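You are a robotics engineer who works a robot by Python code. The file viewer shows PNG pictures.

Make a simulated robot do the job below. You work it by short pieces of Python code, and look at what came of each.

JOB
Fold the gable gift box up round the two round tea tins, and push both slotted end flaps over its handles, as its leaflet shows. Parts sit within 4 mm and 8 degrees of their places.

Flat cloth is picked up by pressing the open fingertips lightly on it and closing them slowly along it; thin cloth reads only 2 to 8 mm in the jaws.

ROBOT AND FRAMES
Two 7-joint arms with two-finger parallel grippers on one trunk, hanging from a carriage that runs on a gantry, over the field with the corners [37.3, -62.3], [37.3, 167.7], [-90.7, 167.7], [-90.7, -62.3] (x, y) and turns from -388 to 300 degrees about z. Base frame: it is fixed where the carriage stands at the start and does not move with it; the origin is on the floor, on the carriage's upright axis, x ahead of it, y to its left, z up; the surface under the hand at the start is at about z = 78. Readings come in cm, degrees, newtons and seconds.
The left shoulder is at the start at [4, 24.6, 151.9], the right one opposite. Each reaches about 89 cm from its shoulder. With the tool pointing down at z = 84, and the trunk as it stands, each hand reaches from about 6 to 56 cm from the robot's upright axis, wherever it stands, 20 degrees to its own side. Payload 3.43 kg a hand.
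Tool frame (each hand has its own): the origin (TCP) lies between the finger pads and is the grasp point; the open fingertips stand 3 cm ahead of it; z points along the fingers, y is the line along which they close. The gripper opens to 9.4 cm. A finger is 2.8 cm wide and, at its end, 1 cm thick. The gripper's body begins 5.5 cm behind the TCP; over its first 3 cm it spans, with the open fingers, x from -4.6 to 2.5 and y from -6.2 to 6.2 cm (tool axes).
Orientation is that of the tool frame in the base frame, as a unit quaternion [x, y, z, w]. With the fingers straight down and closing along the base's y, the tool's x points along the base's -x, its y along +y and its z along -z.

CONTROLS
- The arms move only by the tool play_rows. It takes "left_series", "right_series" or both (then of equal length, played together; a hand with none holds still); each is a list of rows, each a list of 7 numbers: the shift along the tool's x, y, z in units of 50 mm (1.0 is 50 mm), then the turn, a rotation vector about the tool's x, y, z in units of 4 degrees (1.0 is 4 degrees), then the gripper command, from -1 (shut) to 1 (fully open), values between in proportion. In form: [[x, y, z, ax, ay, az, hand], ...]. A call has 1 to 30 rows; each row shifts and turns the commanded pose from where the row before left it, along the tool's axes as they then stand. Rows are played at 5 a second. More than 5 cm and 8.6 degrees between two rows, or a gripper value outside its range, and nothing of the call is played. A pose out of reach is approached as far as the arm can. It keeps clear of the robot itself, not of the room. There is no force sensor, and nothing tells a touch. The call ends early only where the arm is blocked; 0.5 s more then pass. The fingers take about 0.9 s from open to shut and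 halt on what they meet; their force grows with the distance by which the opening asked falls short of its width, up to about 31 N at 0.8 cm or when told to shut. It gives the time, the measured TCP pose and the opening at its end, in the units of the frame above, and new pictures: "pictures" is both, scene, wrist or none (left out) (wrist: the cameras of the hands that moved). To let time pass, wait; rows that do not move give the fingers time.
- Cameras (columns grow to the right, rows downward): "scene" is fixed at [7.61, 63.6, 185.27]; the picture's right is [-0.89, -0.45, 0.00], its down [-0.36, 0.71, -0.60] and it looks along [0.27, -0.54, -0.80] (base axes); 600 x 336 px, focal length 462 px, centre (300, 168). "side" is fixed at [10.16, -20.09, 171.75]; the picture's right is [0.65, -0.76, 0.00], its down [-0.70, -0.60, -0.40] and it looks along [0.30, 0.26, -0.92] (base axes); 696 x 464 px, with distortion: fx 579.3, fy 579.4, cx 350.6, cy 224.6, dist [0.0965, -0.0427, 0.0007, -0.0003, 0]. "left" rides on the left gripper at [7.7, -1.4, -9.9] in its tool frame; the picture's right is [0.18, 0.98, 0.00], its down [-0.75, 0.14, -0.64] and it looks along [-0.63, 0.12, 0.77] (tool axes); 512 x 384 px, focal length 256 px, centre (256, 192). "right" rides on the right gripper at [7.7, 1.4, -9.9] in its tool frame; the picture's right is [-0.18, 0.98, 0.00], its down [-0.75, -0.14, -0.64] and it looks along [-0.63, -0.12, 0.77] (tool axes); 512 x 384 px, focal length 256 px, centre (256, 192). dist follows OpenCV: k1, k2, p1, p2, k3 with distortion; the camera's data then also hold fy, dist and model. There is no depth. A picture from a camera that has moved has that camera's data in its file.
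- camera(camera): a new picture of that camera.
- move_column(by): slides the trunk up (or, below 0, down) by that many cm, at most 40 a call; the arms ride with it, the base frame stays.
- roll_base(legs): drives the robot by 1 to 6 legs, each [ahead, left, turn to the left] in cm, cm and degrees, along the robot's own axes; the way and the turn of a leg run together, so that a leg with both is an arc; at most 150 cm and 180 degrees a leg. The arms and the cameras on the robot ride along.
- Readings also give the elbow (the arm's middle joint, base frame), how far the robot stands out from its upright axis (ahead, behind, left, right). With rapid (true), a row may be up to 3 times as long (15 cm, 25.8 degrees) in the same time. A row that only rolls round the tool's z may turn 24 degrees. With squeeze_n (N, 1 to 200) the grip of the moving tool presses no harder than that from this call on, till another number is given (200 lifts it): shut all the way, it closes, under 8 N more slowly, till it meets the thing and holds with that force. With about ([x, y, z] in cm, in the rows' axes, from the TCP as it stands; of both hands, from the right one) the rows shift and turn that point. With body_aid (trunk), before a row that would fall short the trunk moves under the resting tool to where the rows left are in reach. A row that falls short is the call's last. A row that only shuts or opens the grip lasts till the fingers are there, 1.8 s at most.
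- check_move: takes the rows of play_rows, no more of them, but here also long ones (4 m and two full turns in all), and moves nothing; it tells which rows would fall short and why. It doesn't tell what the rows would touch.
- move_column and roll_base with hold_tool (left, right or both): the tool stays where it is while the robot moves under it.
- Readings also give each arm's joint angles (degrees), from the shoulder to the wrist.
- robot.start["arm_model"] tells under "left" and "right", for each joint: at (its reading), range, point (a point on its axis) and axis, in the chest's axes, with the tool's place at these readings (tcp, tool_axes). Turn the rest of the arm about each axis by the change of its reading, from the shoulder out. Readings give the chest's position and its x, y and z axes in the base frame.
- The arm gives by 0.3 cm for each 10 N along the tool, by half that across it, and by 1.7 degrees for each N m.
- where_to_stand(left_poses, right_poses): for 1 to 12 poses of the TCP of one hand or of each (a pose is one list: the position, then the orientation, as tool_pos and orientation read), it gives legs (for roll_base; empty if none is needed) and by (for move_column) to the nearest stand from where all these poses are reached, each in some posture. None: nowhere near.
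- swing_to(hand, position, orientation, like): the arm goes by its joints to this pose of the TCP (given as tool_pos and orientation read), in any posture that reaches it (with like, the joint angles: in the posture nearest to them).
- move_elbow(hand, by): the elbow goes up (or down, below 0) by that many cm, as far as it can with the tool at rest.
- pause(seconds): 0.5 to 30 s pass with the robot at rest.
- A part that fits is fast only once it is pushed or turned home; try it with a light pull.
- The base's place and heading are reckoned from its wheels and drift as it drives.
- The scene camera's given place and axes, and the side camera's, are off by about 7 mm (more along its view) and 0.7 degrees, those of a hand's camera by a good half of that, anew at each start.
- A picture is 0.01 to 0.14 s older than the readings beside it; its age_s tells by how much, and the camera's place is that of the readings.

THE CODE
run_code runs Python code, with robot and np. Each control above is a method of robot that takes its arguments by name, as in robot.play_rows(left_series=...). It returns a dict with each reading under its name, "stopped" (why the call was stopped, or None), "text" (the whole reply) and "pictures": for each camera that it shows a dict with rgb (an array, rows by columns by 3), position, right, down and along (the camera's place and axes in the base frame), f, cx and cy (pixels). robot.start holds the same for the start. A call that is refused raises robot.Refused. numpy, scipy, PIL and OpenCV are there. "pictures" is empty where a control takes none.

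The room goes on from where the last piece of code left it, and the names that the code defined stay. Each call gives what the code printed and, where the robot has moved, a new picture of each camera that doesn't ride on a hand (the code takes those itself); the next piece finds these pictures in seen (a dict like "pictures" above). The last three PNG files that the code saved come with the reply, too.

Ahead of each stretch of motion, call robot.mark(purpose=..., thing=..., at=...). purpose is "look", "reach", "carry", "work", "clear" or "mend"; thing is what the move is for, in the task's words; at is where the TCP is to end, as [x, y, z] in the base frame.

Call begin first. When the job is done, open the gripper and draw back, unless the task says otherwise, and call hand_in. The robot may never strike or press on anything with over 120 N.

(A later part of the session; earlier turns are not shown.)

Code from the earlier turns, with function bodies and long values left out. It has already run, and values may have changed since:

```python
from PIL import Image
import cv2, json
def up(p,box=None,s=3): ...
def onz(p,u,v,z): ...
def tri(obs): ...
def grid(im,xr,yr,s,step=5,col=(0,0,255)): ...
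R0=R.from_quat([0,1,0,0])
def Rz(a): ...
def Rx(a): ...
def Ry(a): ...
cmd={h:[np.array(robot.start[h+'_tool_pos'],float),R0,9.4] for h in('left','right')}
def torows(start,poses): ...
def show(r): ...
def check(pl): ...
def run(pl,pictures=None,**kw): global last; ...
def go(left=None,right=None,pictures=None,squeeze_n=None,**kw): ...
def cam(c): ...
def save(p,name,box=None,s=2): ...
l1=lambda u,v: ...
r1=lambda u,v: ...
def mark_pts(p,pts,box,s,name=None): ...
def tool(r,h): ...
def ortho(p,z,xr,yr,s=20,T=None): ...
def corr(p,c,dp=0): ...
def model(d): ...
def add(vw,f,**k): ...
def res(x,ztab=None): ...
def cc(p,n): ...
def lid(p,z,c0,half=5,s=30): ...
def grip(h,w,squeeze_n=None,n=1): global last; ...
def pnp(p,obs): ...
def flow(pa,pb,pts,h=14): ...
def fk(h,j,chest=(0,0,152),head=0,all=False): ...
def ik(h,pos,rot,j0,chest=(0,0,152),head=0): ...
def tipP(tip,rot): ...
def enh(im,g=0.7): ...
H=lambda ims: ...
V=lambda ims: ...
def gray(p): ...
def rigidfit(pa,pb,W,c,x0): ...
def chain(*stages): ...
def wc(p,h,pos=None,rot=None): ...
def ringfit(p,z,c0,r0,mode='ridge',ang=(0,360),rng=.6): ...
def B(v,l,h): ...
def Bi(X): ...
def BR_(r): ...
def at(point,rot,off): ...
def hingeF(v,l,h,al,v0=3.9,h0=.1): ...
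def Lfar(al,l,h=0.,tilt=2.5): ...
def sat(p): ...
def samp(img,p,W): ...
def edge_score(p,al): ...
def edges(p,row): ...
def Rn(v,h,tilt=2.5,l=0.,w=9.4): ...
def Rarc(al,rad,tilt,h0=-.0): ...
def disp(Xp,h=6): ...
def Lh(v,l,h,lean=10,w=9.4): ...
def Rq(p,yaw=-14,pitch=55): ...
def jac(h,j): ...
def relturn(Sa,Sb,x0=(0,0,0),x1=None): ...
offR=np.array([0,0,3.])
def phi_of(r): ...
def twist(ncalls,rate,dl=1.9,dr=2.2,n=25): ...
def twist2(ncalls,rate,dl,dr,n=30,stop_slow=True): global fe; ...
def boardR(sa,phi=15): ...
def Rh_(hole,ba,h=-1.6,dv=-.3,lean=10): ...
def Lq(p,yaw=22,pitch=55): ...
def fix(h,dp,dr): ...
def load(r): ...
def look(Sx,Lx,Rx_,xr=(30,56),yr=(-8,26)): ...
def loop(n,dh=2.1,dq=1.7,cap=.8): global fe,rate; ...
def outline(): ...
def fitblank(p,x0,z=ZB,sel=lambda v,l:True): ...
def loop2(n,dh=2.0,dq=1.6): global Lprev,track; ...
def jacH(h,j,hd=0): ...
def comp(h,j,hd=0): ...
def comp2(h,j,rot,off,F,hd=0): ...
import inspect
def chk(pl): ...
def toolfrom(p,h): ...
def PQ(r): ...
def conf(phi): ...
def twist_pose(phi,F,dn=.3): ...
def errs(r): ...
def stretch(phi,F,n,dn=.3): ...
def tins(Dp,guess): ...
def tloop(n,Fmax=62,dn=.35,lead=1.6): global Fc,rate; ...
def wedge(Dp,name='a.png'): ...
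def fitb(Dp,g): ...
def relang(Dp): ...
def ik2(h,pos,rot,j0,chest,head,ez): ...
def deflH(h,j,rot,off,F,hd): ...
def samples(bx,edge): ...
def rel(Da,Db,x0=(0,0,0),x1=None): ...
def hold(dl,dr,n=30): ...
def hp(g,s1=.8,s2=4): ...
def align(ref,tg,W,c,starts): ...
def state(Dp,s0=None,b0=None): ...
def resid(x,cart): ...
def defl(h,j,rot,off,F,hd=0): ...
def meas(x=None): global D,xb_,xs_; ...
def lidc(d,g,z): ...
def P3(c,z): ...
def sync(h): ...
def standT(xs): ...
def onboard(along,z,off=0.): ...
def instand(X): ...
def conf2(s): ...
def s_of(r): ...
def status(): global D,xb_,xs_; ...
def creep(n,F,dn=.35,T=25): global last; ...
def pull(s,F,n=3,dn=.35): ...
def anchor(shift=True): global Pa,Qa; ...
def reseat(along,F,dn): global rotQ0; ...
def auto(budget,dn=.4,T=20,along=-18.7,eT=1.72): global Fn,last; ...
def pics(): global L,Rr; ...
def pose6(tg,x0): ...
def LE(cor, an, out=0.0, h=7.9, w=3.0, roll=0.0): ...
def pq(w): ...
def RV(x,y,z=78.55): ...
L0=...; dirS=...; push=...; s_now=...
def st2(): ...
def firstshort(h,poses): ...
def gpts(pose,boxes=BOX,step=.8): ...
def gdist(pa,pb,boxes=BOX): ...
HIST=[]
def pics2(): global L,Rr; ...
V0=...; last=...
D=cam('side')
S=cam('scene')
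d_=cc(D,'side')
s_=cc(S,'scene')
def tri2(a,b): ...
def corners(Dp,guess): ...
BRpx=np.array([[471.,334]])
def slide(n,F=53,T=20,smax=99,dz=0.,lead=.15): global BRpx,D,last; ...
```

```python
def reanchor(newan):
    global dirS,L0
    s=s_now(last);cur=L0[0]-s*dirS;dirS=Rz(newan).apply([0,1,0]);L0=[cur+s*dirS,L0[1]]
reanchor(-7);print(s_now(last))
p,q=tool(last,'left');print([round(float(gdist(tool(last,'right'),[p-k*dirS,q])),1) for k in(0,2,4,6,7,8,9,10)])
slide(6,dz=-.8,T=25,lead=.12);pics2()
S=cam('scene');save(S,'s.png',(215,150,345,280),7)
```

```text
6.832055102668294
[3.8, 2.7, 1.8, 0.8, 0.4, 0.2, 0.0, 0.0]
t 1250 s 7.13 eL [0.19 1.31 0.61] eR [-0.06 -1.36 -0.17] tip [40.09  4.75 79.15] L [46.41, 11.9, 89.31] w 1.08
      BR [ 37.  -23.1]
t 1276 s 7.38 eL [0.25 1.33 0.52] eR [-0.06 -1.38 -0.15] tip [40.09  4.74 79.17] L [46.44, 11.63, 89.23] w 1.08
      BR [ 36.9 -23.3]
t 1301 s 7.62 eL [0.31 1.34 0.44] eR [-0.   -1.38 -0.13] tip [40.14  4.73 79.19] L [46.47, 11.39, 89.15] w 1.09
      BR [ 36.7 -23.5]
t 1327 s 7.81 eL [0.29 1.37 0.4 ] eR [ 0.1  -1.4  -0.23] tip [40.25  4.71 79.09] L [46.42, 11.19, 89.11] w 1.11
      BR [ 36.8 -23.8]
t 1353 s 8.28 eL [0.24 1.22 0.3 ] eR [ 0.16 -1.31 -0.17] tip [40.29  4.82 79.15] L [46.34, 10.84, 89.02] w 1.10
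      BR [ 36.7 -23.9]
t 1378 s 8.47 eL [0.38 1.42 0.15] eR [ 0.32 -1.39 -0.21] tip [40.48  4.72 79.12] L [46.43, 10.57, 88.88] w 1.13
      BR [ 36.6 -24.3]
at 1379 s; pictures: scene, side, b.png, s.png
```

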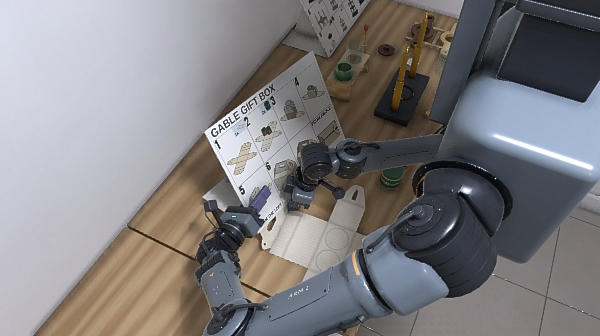

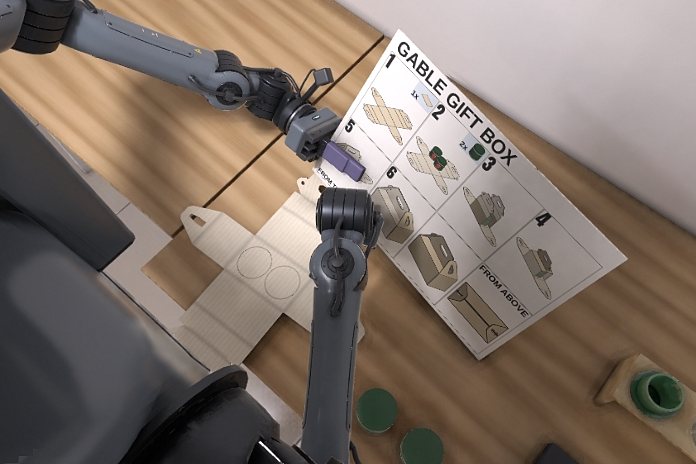

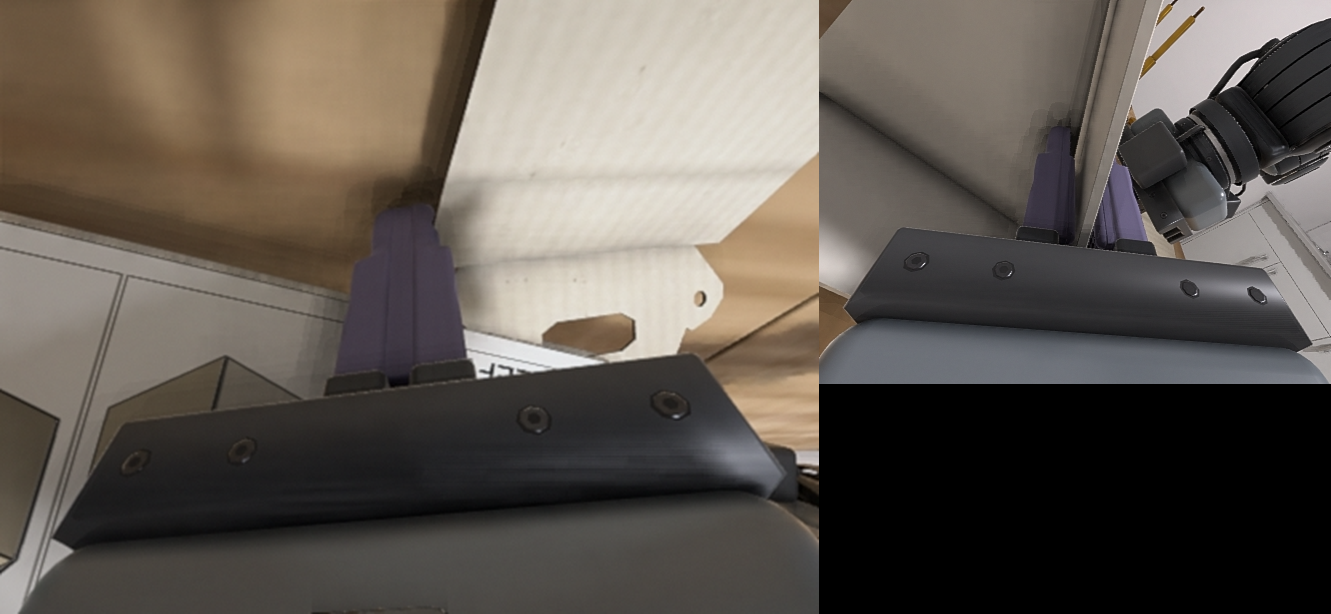

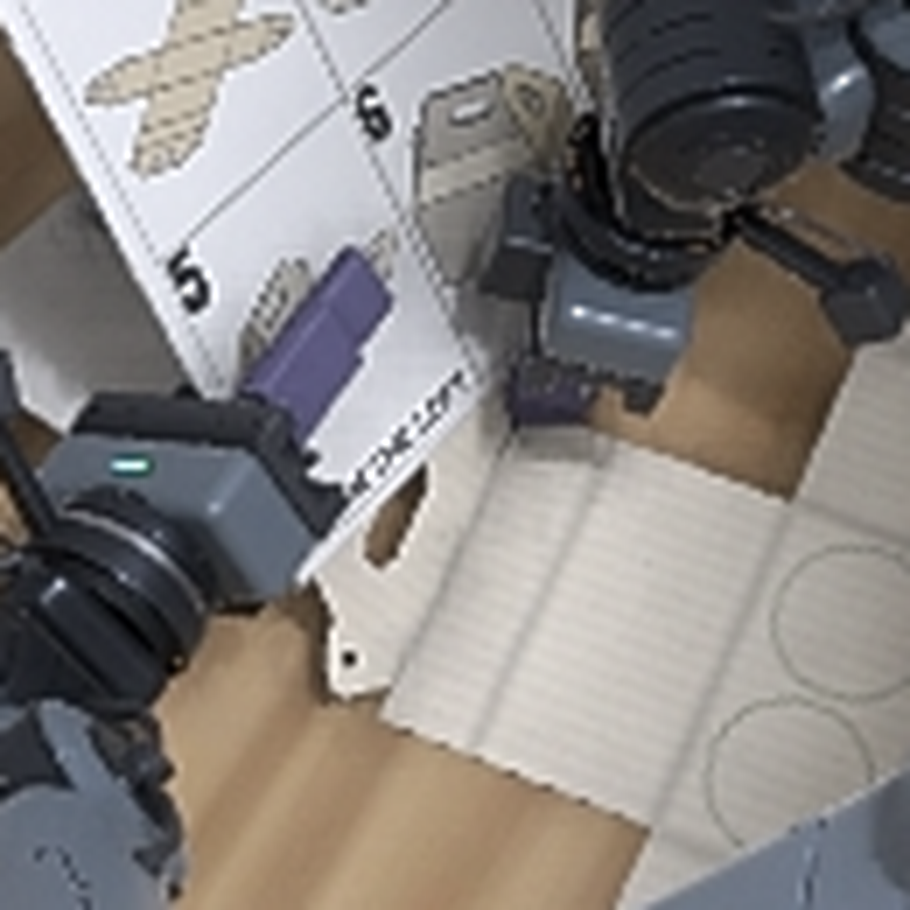

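```python
D=cam('side');d_=cc(D,'side');s_=cc(S,'scene')
def tri3(a,b):
    a=corners(D,[a])[0];b=corners(S,[b])[0];return tri2(a,b).round(1)
TLc,TRc=tri3((398,29),(204.5,132)),tri3((627,259),(312,51));print(TLc,TRc,tri2((313,165),(257.5,233)).round(1),onz(d_,*BRpx[0],78.4))
p,q=tool(last,'left');pr,qr=tool(last,'right');tipn=pr+qr.apply(offR);print(p,tipn)
for yaw,be,ga in((21,16,3),(21,24,3),(21,30,3),(10,24,3),(21,22,10),(10,22,10),(10,16,15)):
    rot=Rz(yaw)*Ry(-be)*Rx(ga-2)*R0;t_=tipn+Rz(yaw).apply([1.3*(np.sin(np.radians(be))-.276),0,0])
    print(yaw,be,ga,[round(float(gdist([at(t_,rot,offR),rot],[p-k*dirS,q])),1) for k in(0,2,4,5,6,7,8,9,10)])
```

```text
[ 57.8  11.9 108.9] [ 51.4 -29.6 104. ] [43.4 17.2 83.9] [ 36.5665 -24.2909  78.4   ]
[46.43 10.57 88.88] [40.4814  4.7193 79.1171]
21 16 3 [2.6, 1.7, 0.8, 0.3, 0.0, 0.0, 0.0, 0.0, 0.0]
21 24 3 [3.8, 2.9, 1.9, 1.5, 1.0, 0.6, 0.1, 0.0, 0.0]
21 30 3 [4.7, 3.8, 2.8, 2.3, 1.9, 1.4, 0.9, 0.5, 0.1]
10 24 3 [3.2, 2.5, 1.9, 1.6, 1.4, 1.1, 0.1, 0.0, 0.0]
21 22 10 [3.8, 2.7, 1.7, 1.2, 0.6, 0.2, 0.0, 0.0, 0.0]
10 22 10 [3.5, 2.4, 1.7, 1.3, 1.0, 0.7, 0.3, 0.1, 0.0]
10 16 15 [2.8, 1.8, 1.0, 0.6, 0.2, 0.0, 0.0, 0.0, 0.0]
at 1382 s; pictures: none, as the robot has not moved
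```

```python
BOX2=[((-1.5,1.5),(-1.3,1.3),(1,3)),((-1.8,1.8),(-2.2,2.2),(-5.5,1)),((-2.2,2.5),(-5.6,5.6),(-7.3,-5.5)),((-2.5,2.5),(-3.9,3.9),(-11,-7)),((-4.6,-2),(-1.9,1.9),(-11.5,-7)),((-3.7,3.7),(-3.7,3.7),(-22,-11)),((2.5,9.5),(-3,3),(-13,-8.3))]
def gdist(pa,pb,boxes=BOX2):
    X=pb[1].inv().apply(gpts(pa,boxes)-pb[0]);return min(np.linalg.norm(np.maximum(0,np.maximum(np.array(b)[:,0]-X,X-np.array(b)[:,1])),axis=1).min() for b in boxes)
V16=V0.copy()
for be,dz in((19.5,-1.4),(23,-2.0)):
    rotV=Rz(21)*Ry(-be)*Rx(3)*R0;sb=np.sin(np.radians(be))-.276;s_keep=s_now(last)
    V0=V16+Rz(21).apply([2.6*sb,0,0])+[0,0,1.0*sb]
    r=push(s_keep+.15,53,n=5,dz=dz)
    if r['stopped']: break
    last=robot.pause(seconds=22);st2()
D=cam('side');BRpx=corners(D,[(480,361)]);print(BRpx)
if not r['stopped']: slide(5,dz=-2.0,T=22,lead=.14,smax=11.2)
p,q=tool(last,'left');print([round(float(gdist(tool(last,'right'),[p-k*dirS,q])),1) for k in(0,1,2,3,4,5,6,7)])
pics2();S=cam('scene');save(S,'s.png',(215,150,345,280),7)
```

```text
t 1409 s 8.91 eL [0.33 1.27 0.33] eR [ 0.14 -1.3  -0.27] tip [40.41  4.88 79.1 ] L [46.35, 10.21, 88.45] w 1.12
t 1432 s 9.35 eL [0.23 1.31 0.42] eR [ 0.11 -1.33 -0.43] tip [40.45  4.96 78.98] L [46.2, 9.81, 87.94] w 1.26
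[[480. 361.]]
t 1455 s 9.78 eL [0.37 1.37 0.38] eR [ 0.07 -1.31 -0.59] tip [40.36  5.07 78.84] L [46.3, 9.45, 87.9] w 1.49
      BR [ 35.7 -24.6]
t 1478 s 10.22 eL [0.38 1.4  0.42] eR [ 0.14 -1.3  -0.82] tip [40.41  5.08 78.62] L [46.25, 9.04, 87.95] w 1.62
      BR [ 34.9 -24.6]
end None
[4.2, 3.8, 3.3, 2.8, 2.4, 2.1, 2.0, 1.0]
at 1479 s; pictures: scene, side, b.png, s.png
```

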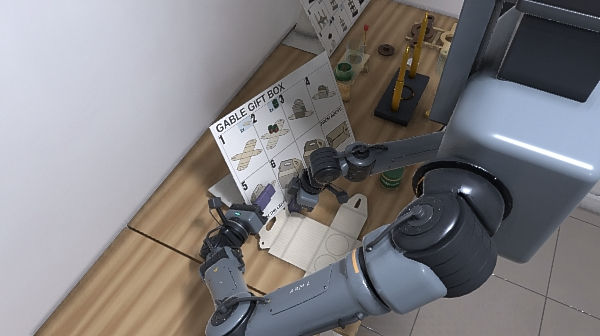

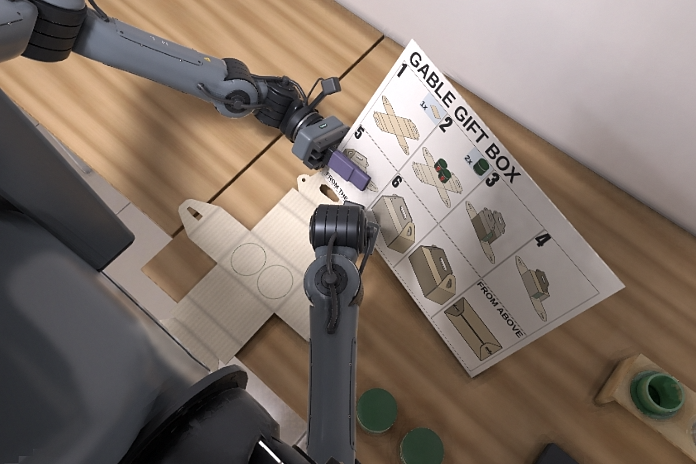

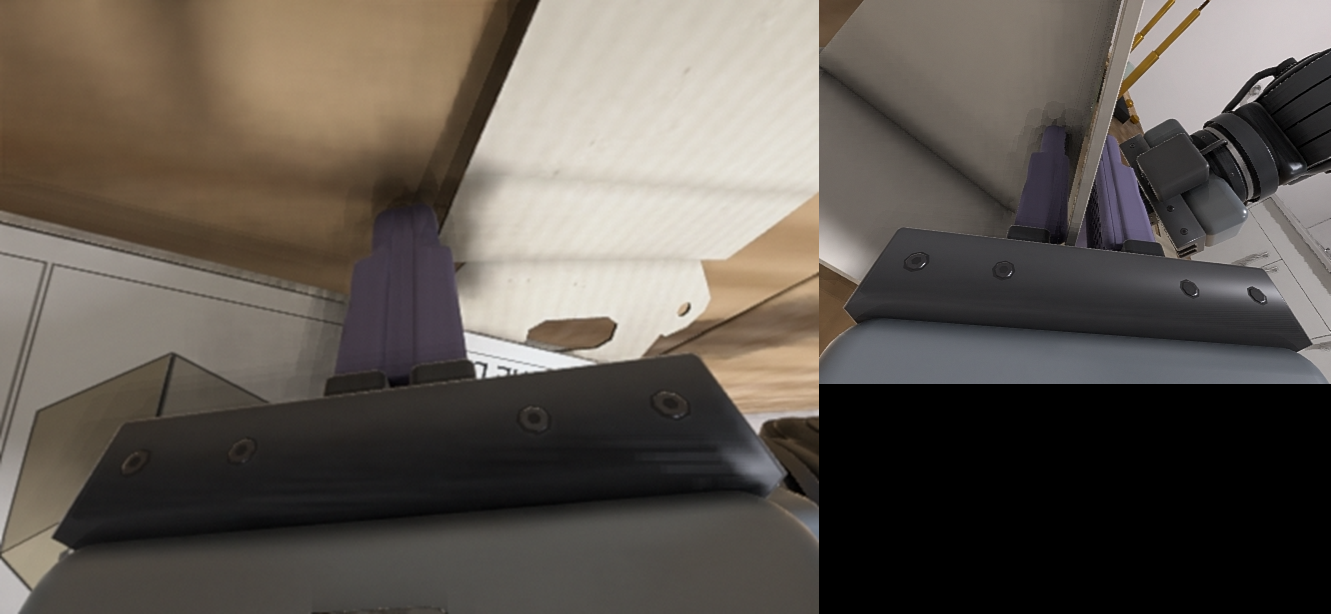

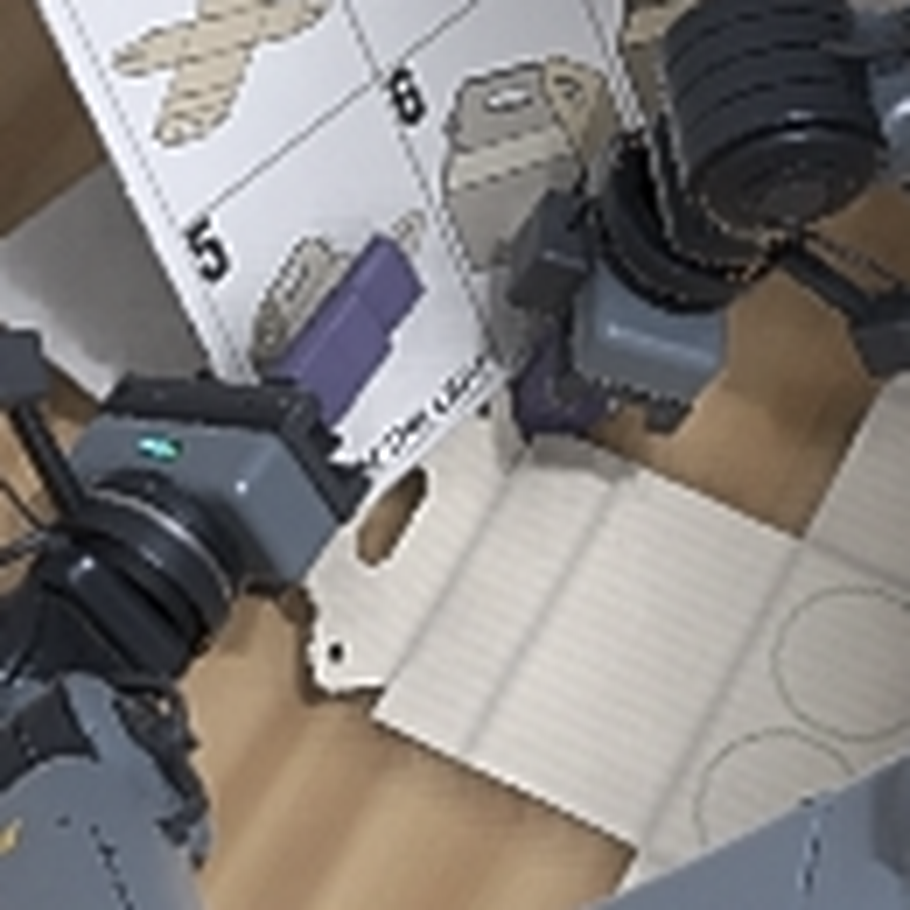

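```python
D=cam('side');S=cam('scene');d_=cc(D,'side');s_=cc(S,'scene')
TLc,TRc=tri3((412,38),(209.5,126)),tri3((625,287),(328,51));print(TLc,TRc)
for z in(78.4,80,82): print(z,onz(d_,472,378,z).round(1))
print('BR',tri2((472,378),(360,146)).round(1))
save(D,'d.png',(260,100,420,260),6);save(S,'s.png',(190,30,400,290),4);show(last)
```

```text
[ 58.    9.7 108.3] [ 47.4 -31.1 104.6]
78.4 [ 33.7 -25.   78.4]
80 [ 33.3 -24.9  80. ]
82 [ 32.8 -24.8  82. ]
BR [ 33.  -24.9  78.8]
left [46.25  9.04 87.95] err [0.3795 1.3967 0.421 ] rot err [-0.4 -0.5 -3.2] w 1.62 j [47.4, 32.9, -97.6, 68.0, 5.8, 54.2, -102.1]
right [39.37  4.56 81.38] err [ 0.1411 -1.2993 -0.8157] rot err [-2.   0.5 -1.3] w 0.0 j [-3.2, 8.4, -39.9, 102.4, 3.8, -72.3, 14.6]
t 1477.8 stopped None chest [0.26, 5.9, 133.29]
at 1482 s; pictures: d.png, s.png
```

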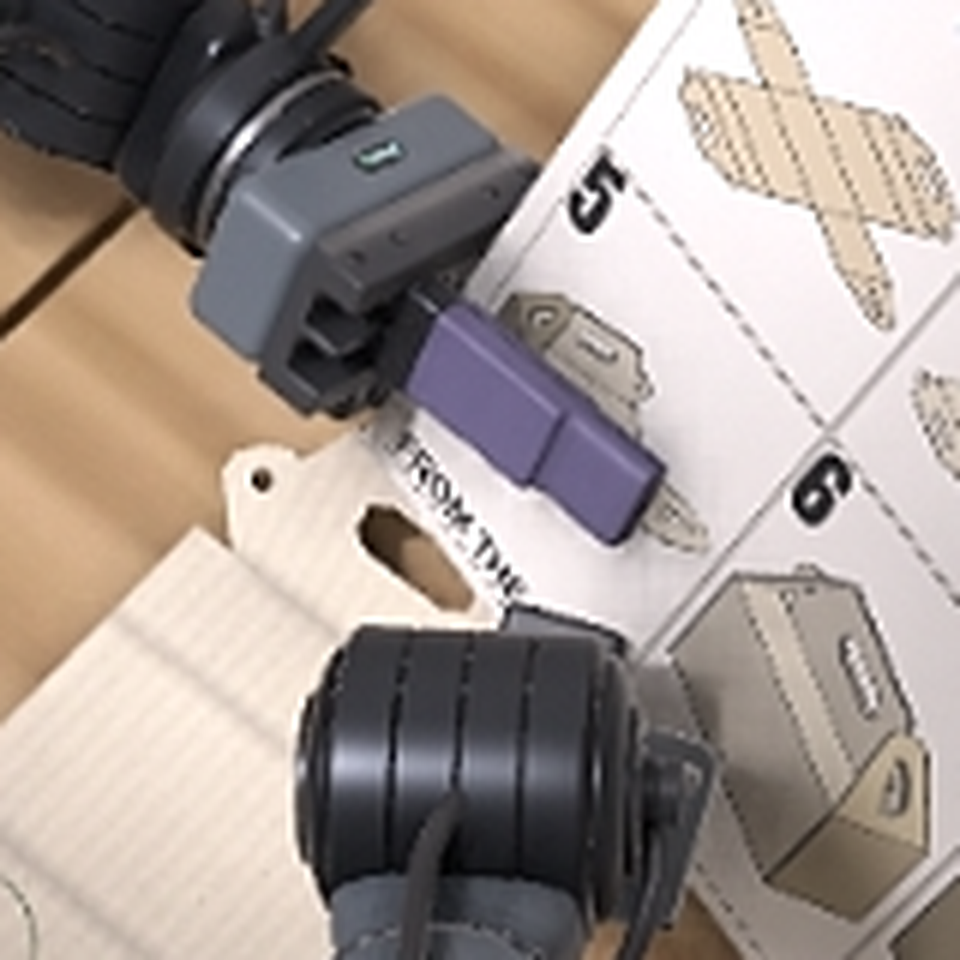

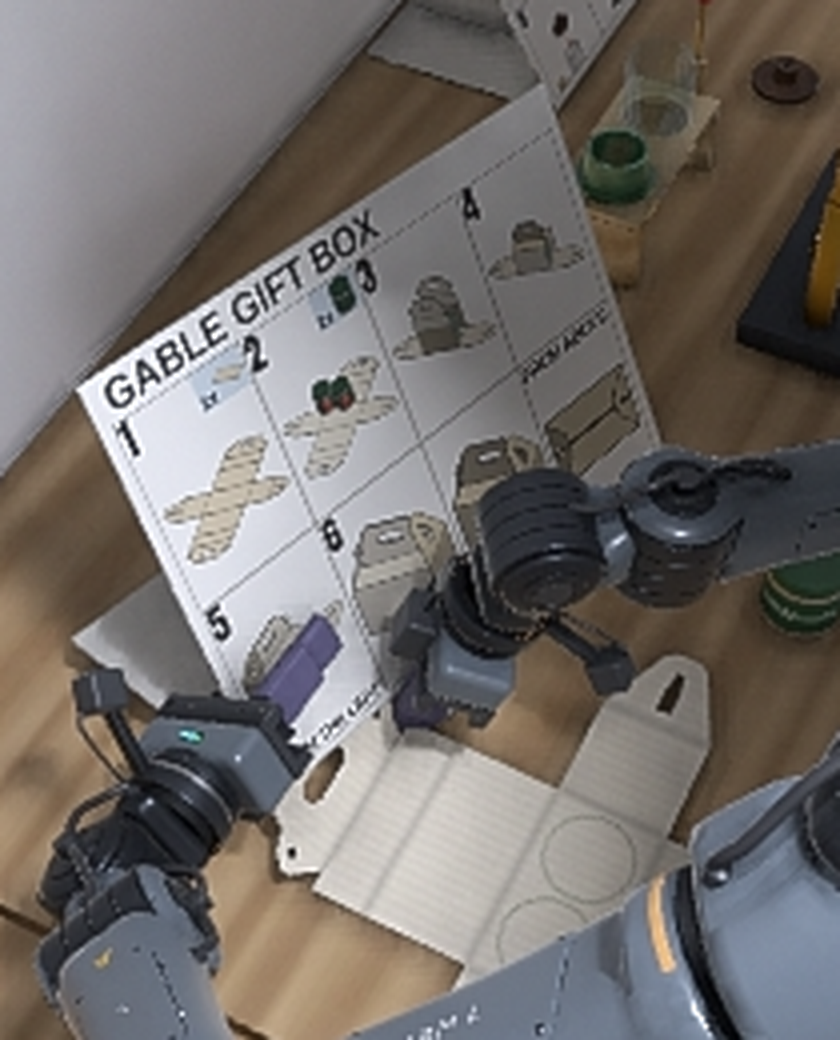

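```python
s=s_now(last);Lcur=L0[0]-s*dirS+[0,0,-2.0]
dirS=Rz(-14).apply([0,1,0]);uS=Rz(77).apply([1,0,0]);L0=[Lcur+[-.2,0,0],L0[1]]
V0=V0+[.35,0,.3];rotV=Rz(9)*Ry(-23)*Rx(3)*R0
s=s_now(last);print(s)
def slide(n,F=53,T=20,smax=99,lead=.15):
    global last
    for i in range(n):
        r=push(s_now(last)+lead,F,n=2,aL=0)
        if r['stopped']: return
        last=robot.pause(seconds=T);st2();e=errs(last);g=gdist(tool(last,'right'),tool(last,'left'));print('      gap %.1f'%g)
        if last['stopped'] or e[0][1]-e[1][1]<1.2 or s_now(last)>smax or last['left_gripper_width']>1.9 or g<.6: print('end',last['stopped']);return
r=push(s+.2,53,n=8,aL=0);st2()
if not r['stopped']: slide(5,T=20,lead=.18)
pics2();S=cam('scene');D=cam('side');save(D,'d.png',(260,100,420,260),5)
```

```text
-0.13052097201943416
t 1487 s -0.33 eL [0.93 1.54 0.58] eR [-0.4  -1.61 -0.96] tip [40.34  4.78 78.83] L [46.39, 8.9, 88.03] w 1.69
t 1508 s -0.13 eL [0.76 1.53 0.47] eR [-0.09 -1.28 -0.78] tip [40.66  4.86 79.  ] L [46.22, 8.89, 87.92] w 1.75
      gap 3.9
t 1529 s -0.17 eL [0.69 1.54 0.37] eR [-0.28 -1.49 -0.7 ] tip [40.51  4.85 79.08] L [46.14, 8.9, 87.82] w 1.79
      gap 4.0
t 1549 s -0.26 eL [0.58 1.67 0.32] eR [-0.22 -1.47 -0.65] tip [40.56  4.84 79.14] L [46.04, 9.03, 87.77] w 1.80
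      gap 4.0
t 1570 s -0.23 eL [0.55 1.64 0.32] eR [-0.01 -1.42 -0.69] tip [40.76  4.8  79.1 ] L [46.01, 9.0, 87.78] w 1.66
      gap 3.9
t 1591 s -0.11 eL [0.57 1.62 0.26] eR [ 0.02 -1.36 -0.72] tip [40.79  4.9  79.05] L [46.03, 8.98, 87.72] w 1.78
      gap 3.8
at 1591 s; pictures: scene, side, b.png, d.png
```

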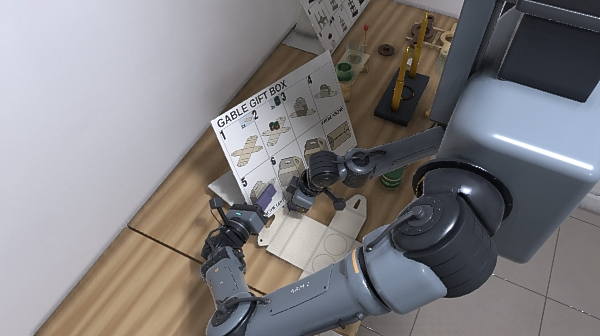

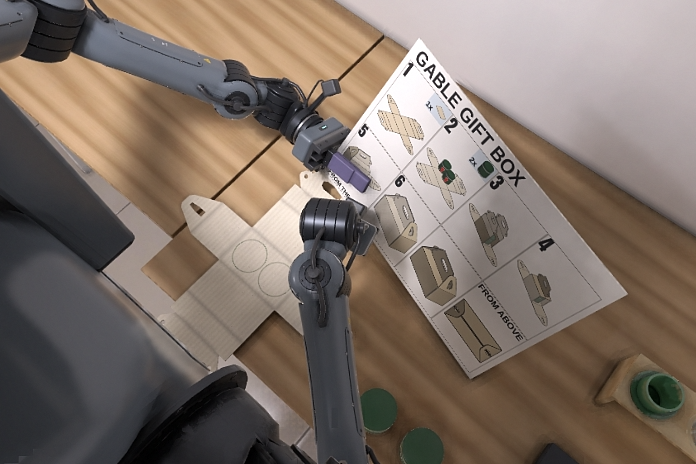

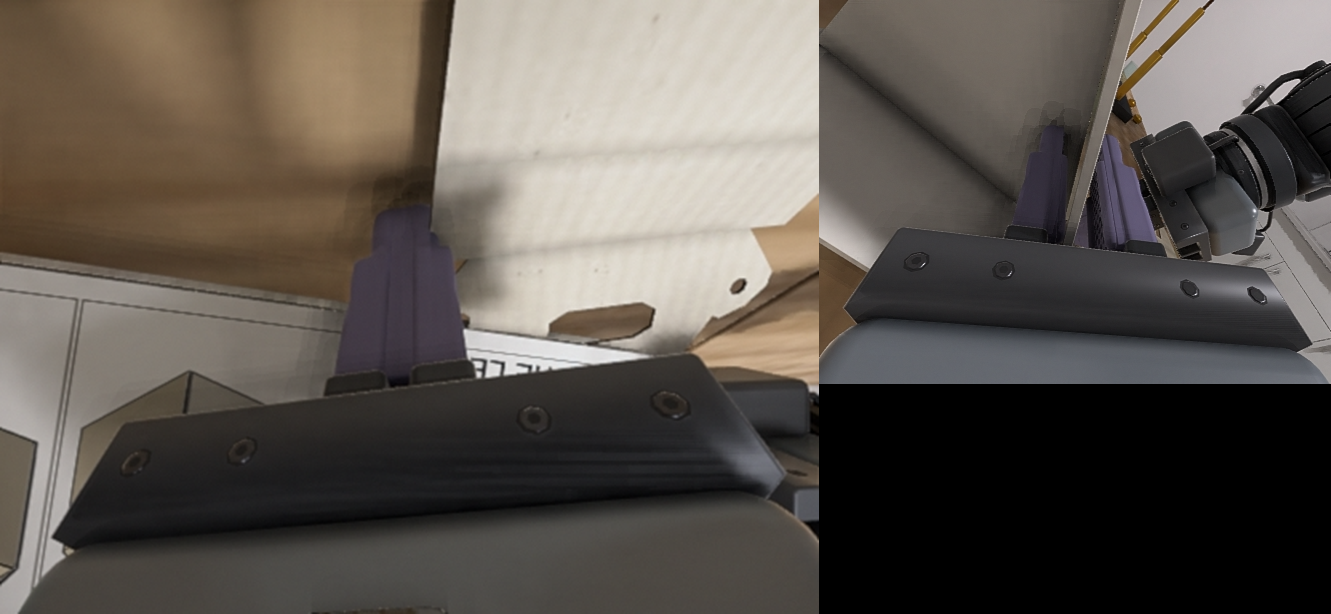

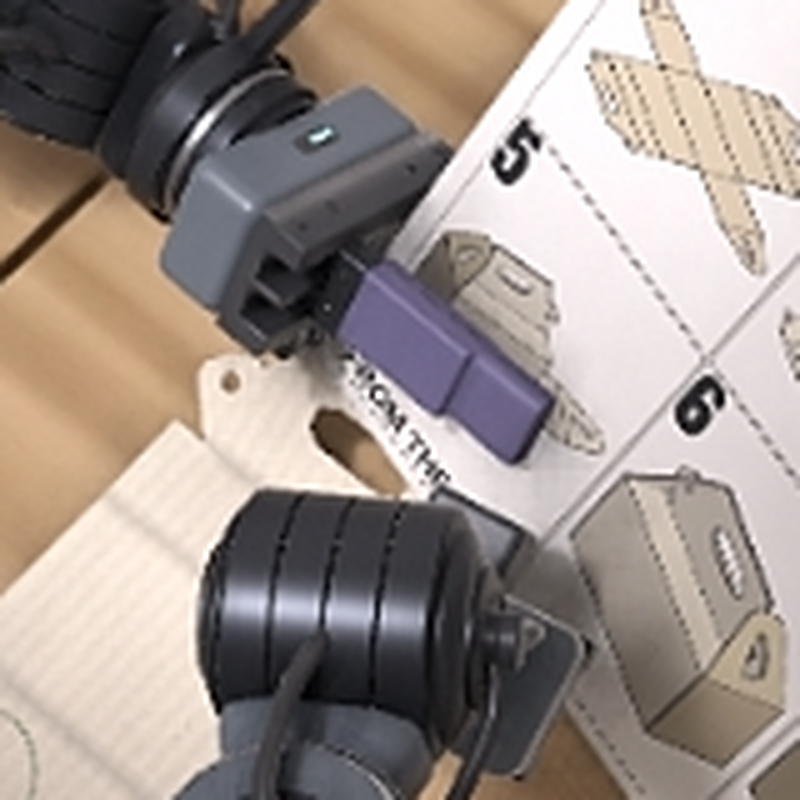

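```python
robot.mark(purpose='mend',thing='leaflet stand',at=[float(x) for x in L0[0]])
r=push(s_now(last)-.6,0,n=6,aL=0)
r=go(right=[RV(*(V0+[-.6,-3.2,.9]))],v=.7)
D=cam('side');S=cam('scene');d_=cc(D,'side');s_=cc(S,'scene')
Rr=cam('right');L=cam('left');Image.fromarray(H([np.array(up(Rr,None,1.3)),np.array(up(L,None,1.3))])).save('b.png');save(D,'d.png',(260,100,420,260),5)
```

```text
left [45.86  8.76 87.25] err [-0.1625 -0.0817  0.0304] rot err [-2.  -0.1 -1.1] w 0.71 j [44.8, 32.7, -96.0, 68.0, 7.7, 52.7, -102.2]
right [38.94  1.18 83.18] err [-0.0414 -0.1671  0.0216] rot err [-0.1 -0.3 -0. ] w 0.02 j [-3.2, 13.1, -43.1, 107.5, 14.8, -75.1, 20.7]
t 1595.0 stopped None chest [0.22, 5.91, 133.29]
at 1595 s; pictures: scene, side, b.png, d.png
```

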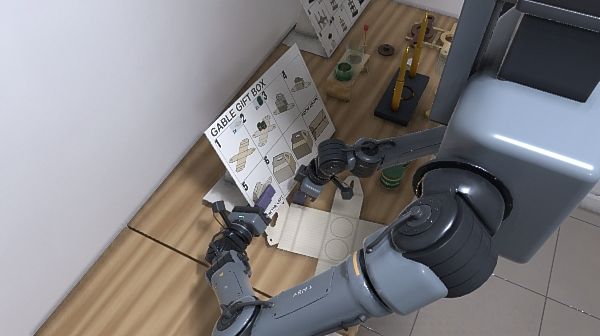

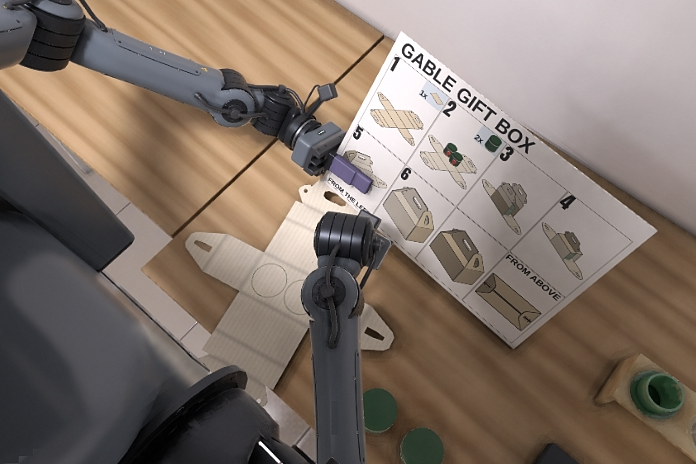

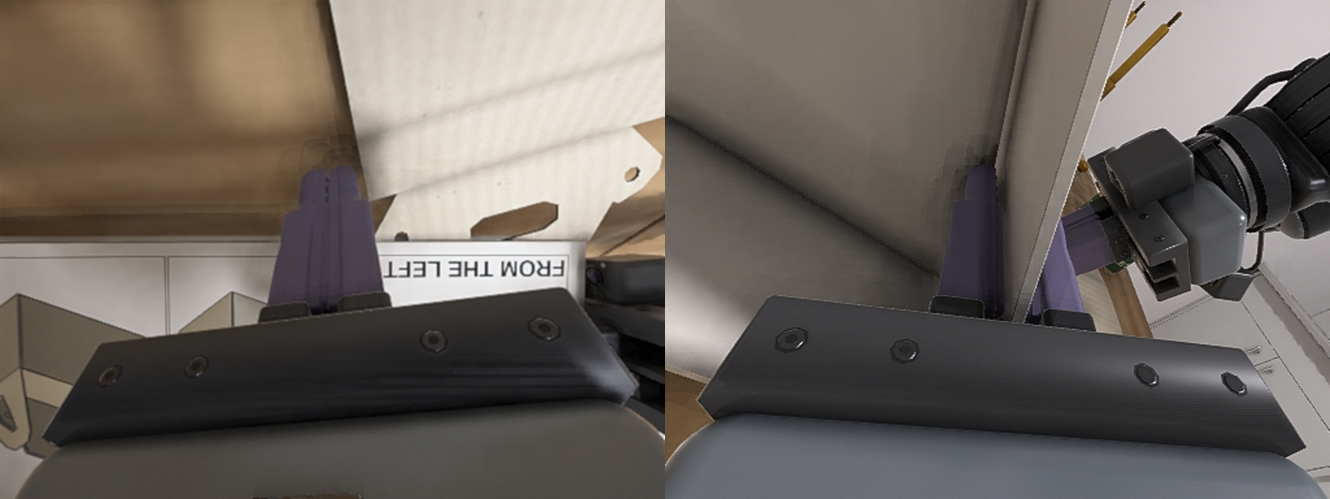

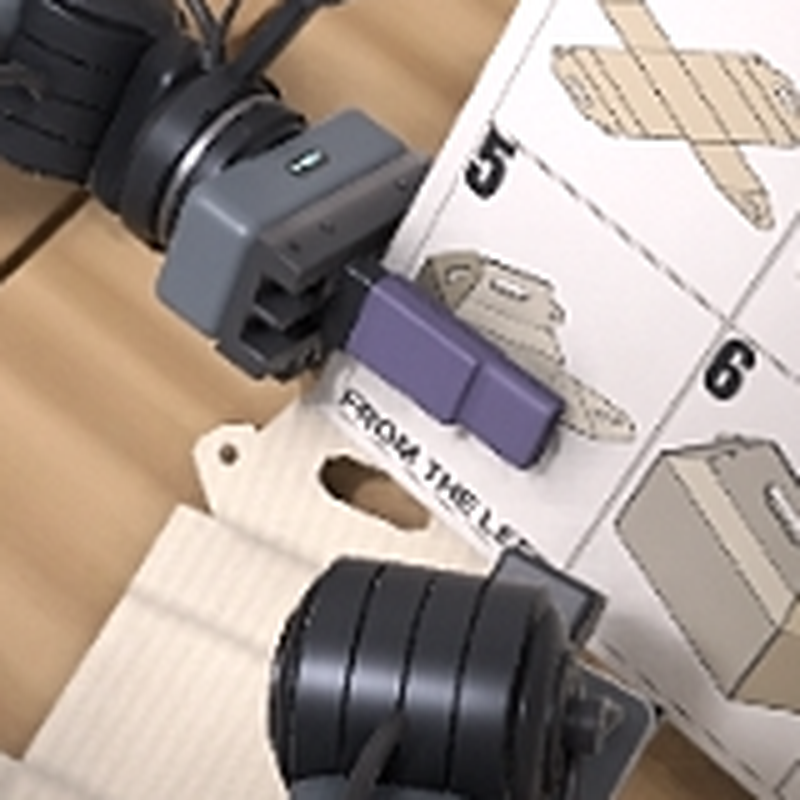

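```python
TLc,TRc=tri3((401,32),(204,133)),tri3((657,231),(295,44));print(TLc,TRc,onz(d_,515,349,78.4).round(1))
w_=cc(Rr,'right')
def tri_w(a,b): 
    o=tri([(w_,*a),(d_,*b)]);return np.array(o[0] if isinstance(o,tuple) else o).round(2)
print('small hole',tri_w((631/1.3,174/1.3),(260+229/5,100+454/5)),'BL',tri_w((584/1.3,241/1.3),(260+300/5,100+402/5)))
print(tool(last,'left')[0]+cmd['left'][1].apply([0,0,-5.5]))
```

```text
[ 58.   11.7 108.4] [ 56.8 -30.4 104.4] [ 41.8 -27.5  78.4]
small hole [40.39 16.23 80.26] BL [42.91 14.75 82.37]
[45.678  14.2455 87.6059]
at 1595 s; pictures: none, as the robot has not moved
```

```python
p,q=cmd['left'][0],cmd['left'][1]
r=go(left=[[p+[0,.3,-2.3],Rx(-2.2)*q,0]],v=1.)
p,q=cmd['left'][0],cmd['left'][1]
r=go(left=[[p+[.2,.2,.0],q,1.4],[p+[.6,.5,.3],q,2.8],[p+[1.4,.6,1.5],q,3.0]],v=.35,ease=False)
D=cam('side');S=cam('scene');d_=cc(D,'side');s_=cc(S,'scene')
Rr=cam('right');L=cam('left');w_=cc(Rr,'right');xr=(33,47);yr=(-2,22)
Image.fromarray(H([grid(ortho(w_,78.35,xr,yr,36),xr,yr,36,step=1),np.array(up(L,None,1.3))])).save('b.png')
```

```text
left [46.57  9.1  85.73] err [ 0.5475 -0.0417  0.8104] rot err [-1.5  0.4 -1.7] w 0.85 j [43.0, 29.6, -94.8, 61.4, 8.4, 57.7, -101.6]
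right [39.17  1.45 83.16] err [0.1886 0.1029 0.0016] rot err [-0.1 -0.3 -0. ] w 0.02 j [-3.2, 13.0, -43.1, 107.3, 14.8, -75.0, 20.7]
t 1599.4 stopped None chest [0.34, 5.81, 133.2]
left [47.48  9.85 86.39] err [ 0.0575  0.1083 -0.0296] rot err [-0.1 -0.3 -0. ] w 2.96 j [44.1, 31.2, -94.7, 63.2, 8.1, 55.4, -101.6]
right [39.01  1.47 83.13] err [ 0.0286  0.1229 -0.0284] rot err [-0.1 -0.2 -0. ] w 0.02 j [-3.1, 13.1, -43.2, 107.4, 14.9, -75.1, 20.7]
t 1601.3 stopped None chest [0.34, 5.84, 133.26]
at 1601 s; pictures: scene, side, b.png
```

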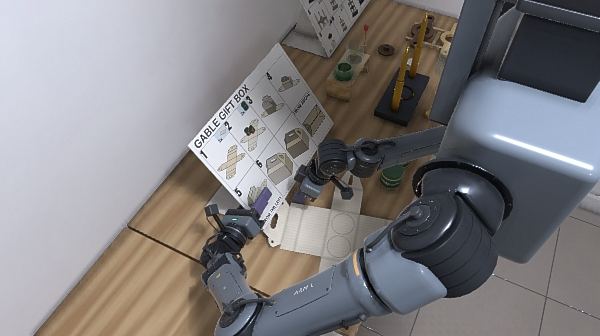

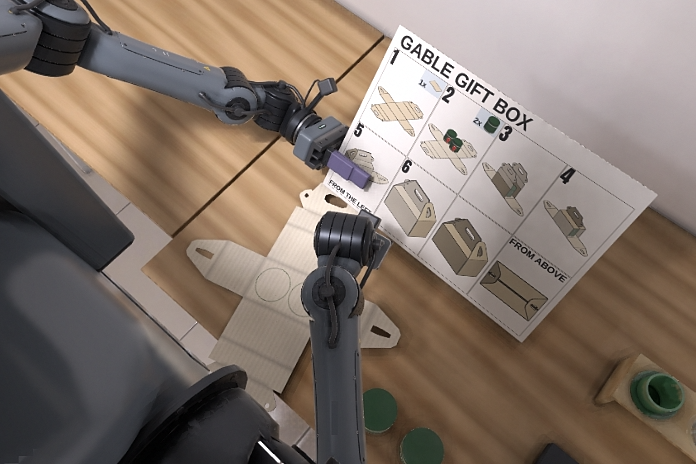

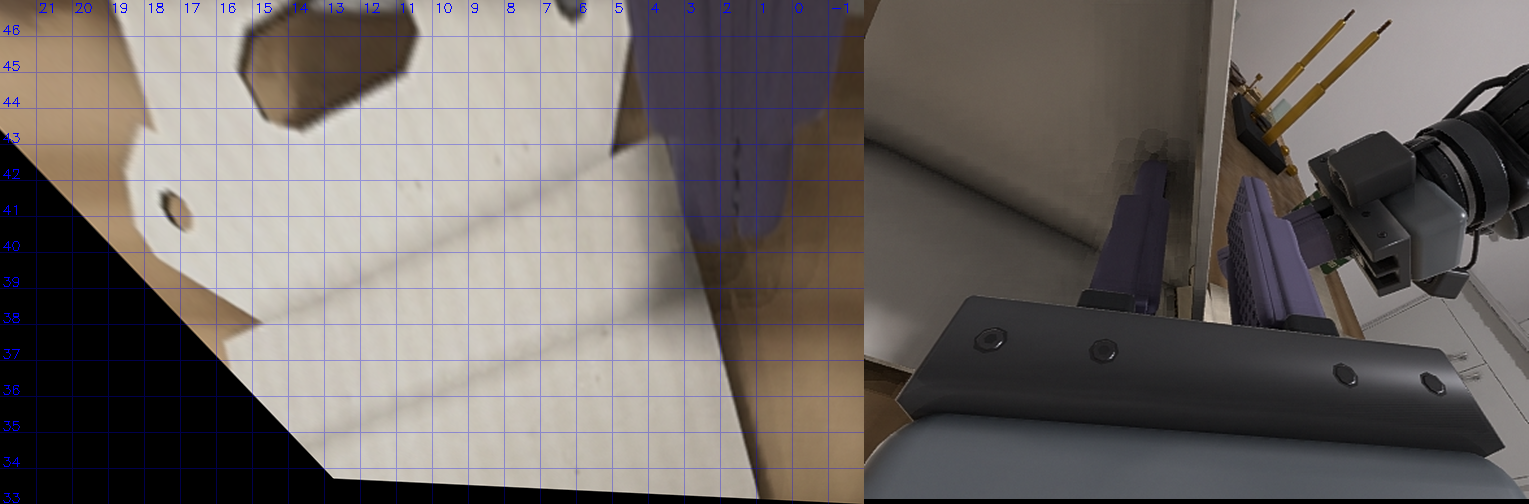

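```python
TLc,TRc=tri3((400,25),(188,147)),tri3((657,194),(277,42));print(TLc,TRc,tri2((521,342),(333,123)).round(1))
save(S,'s.png',(170,30,400,290),4);save(D,'d.png',(260,100,420,260),5);save(Rr,'r.png',None,2)
```

```text
[ 61.5  14.4 104.7] [ 60.7 -27.8 104.8] [ 42.5 -27.3  81.5]
at 1601 s; pictures: s.png, d.png, r.png
```

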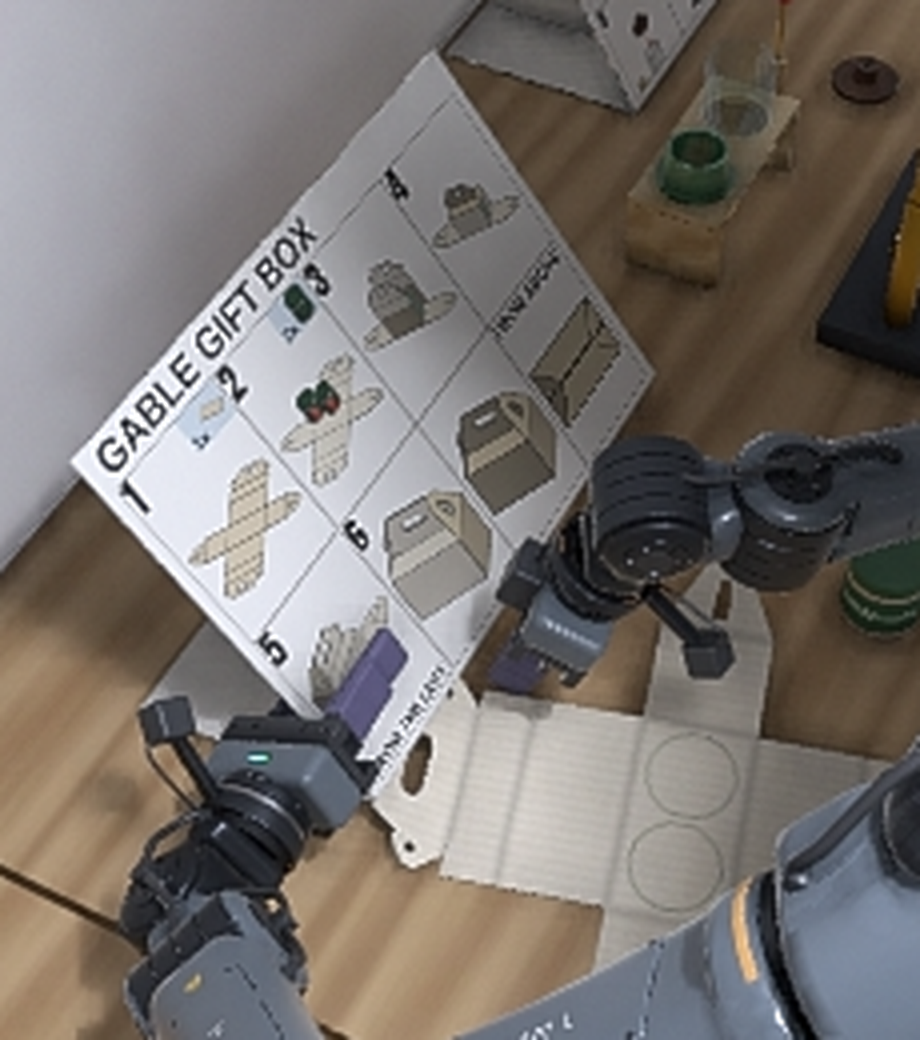

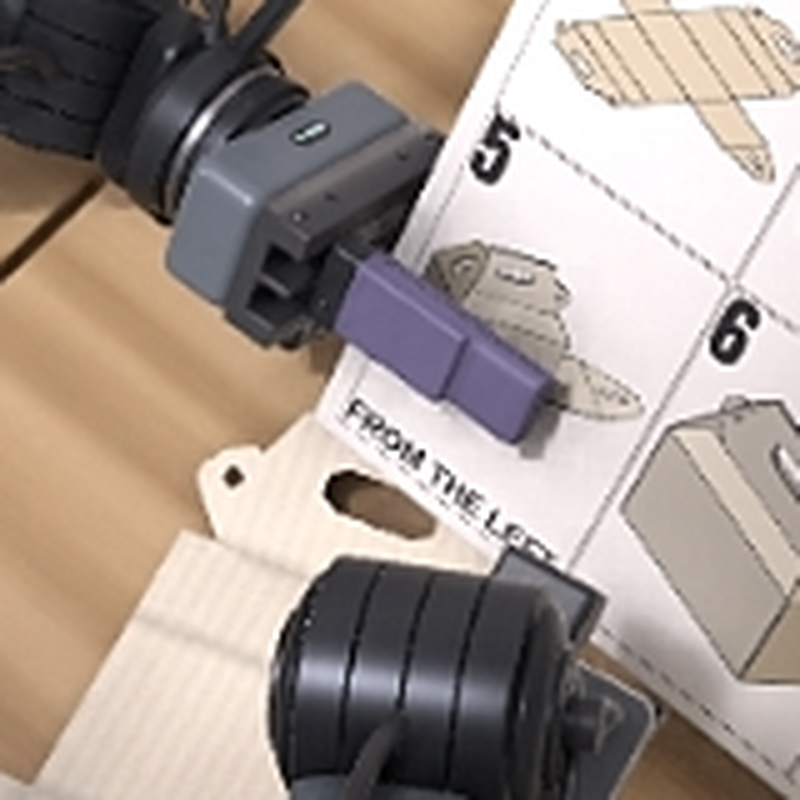

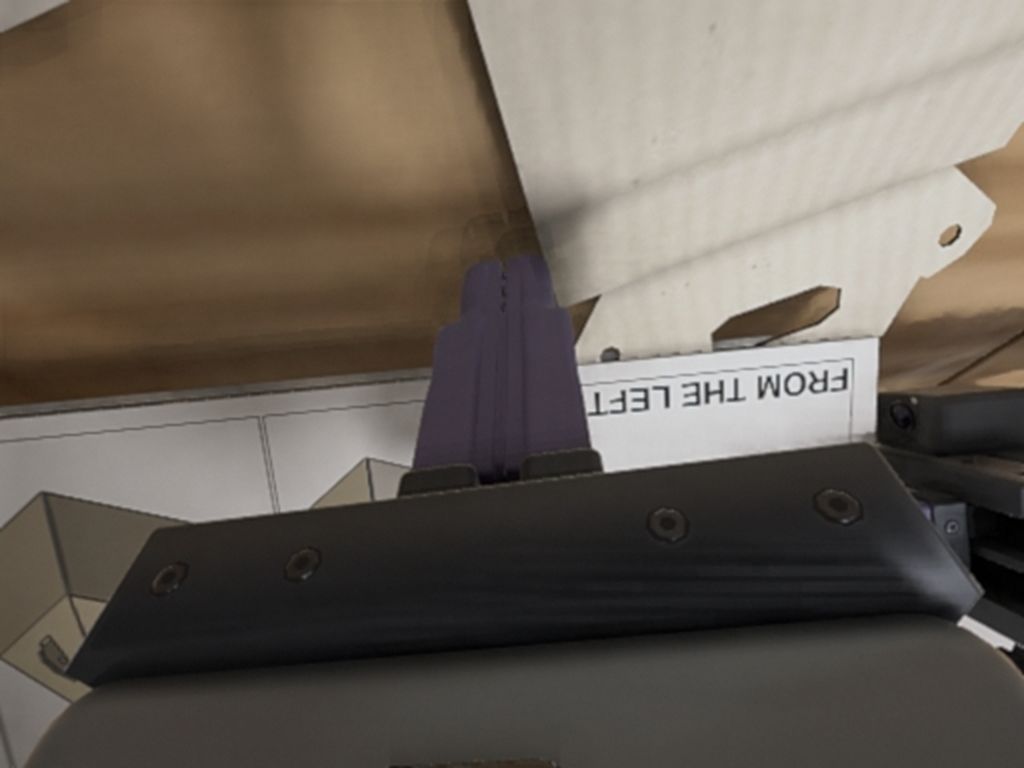

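```python
p,q=cmd['left'][0],cmd['left'][1];pr_=cmd['right'][0]
cornerL=np.array([43.0,14.7,0]);an=-1.2;HE=9.7
tg_=LE(cornerL,an,.6,HE,3.6);print(p,tg_[0])
r=go(left=[[p+[.9,.1,-.1],tg_[1],3.6],tg_],right=[[pr_+[0,-1.2,0],None,0],[pr_+[.8,-1.2,0],None,0]],v=.6)
D=cam('side');S=cam('scene');d_=cc(D,'side');s_=cc(S,'scene')
Rr=cam('right');L=cam('left');w_=cc(Rr,'right');xr=(33,47);yr=(-2,22)
Image.fromarray(H([grid(ortho(w_,78.35,xr,yr,36),xr,yr,36,step=1),np.array(up(L,None,1.3))])).save('b.png')
```

```text
[47.4225  9.7417 86.4196] [48.693   9.6797 88.    ]
left [48.73  9.73 87.83] err [ 0.037   0.0503 -0.17  ] rot err [-0.   0.3  0.3] w 3.56 j [46.1, 29.6, -94.5, 60.3, 6.8, 59.8, -100.1]
right [39.85  0.25 83.12] err [ 0.0686  0.1029 -0.0384] rot err [-0.1 -0.2 -0. ] w 0.02 j [-4.6, 11.9, -38.9, 107.4, 12.1, -74.6, 19.1]
t 1606.2 stopped None chest [0.35, 5.85, 133.26]
at 1606 s; pictures: scene, side, b.png
```

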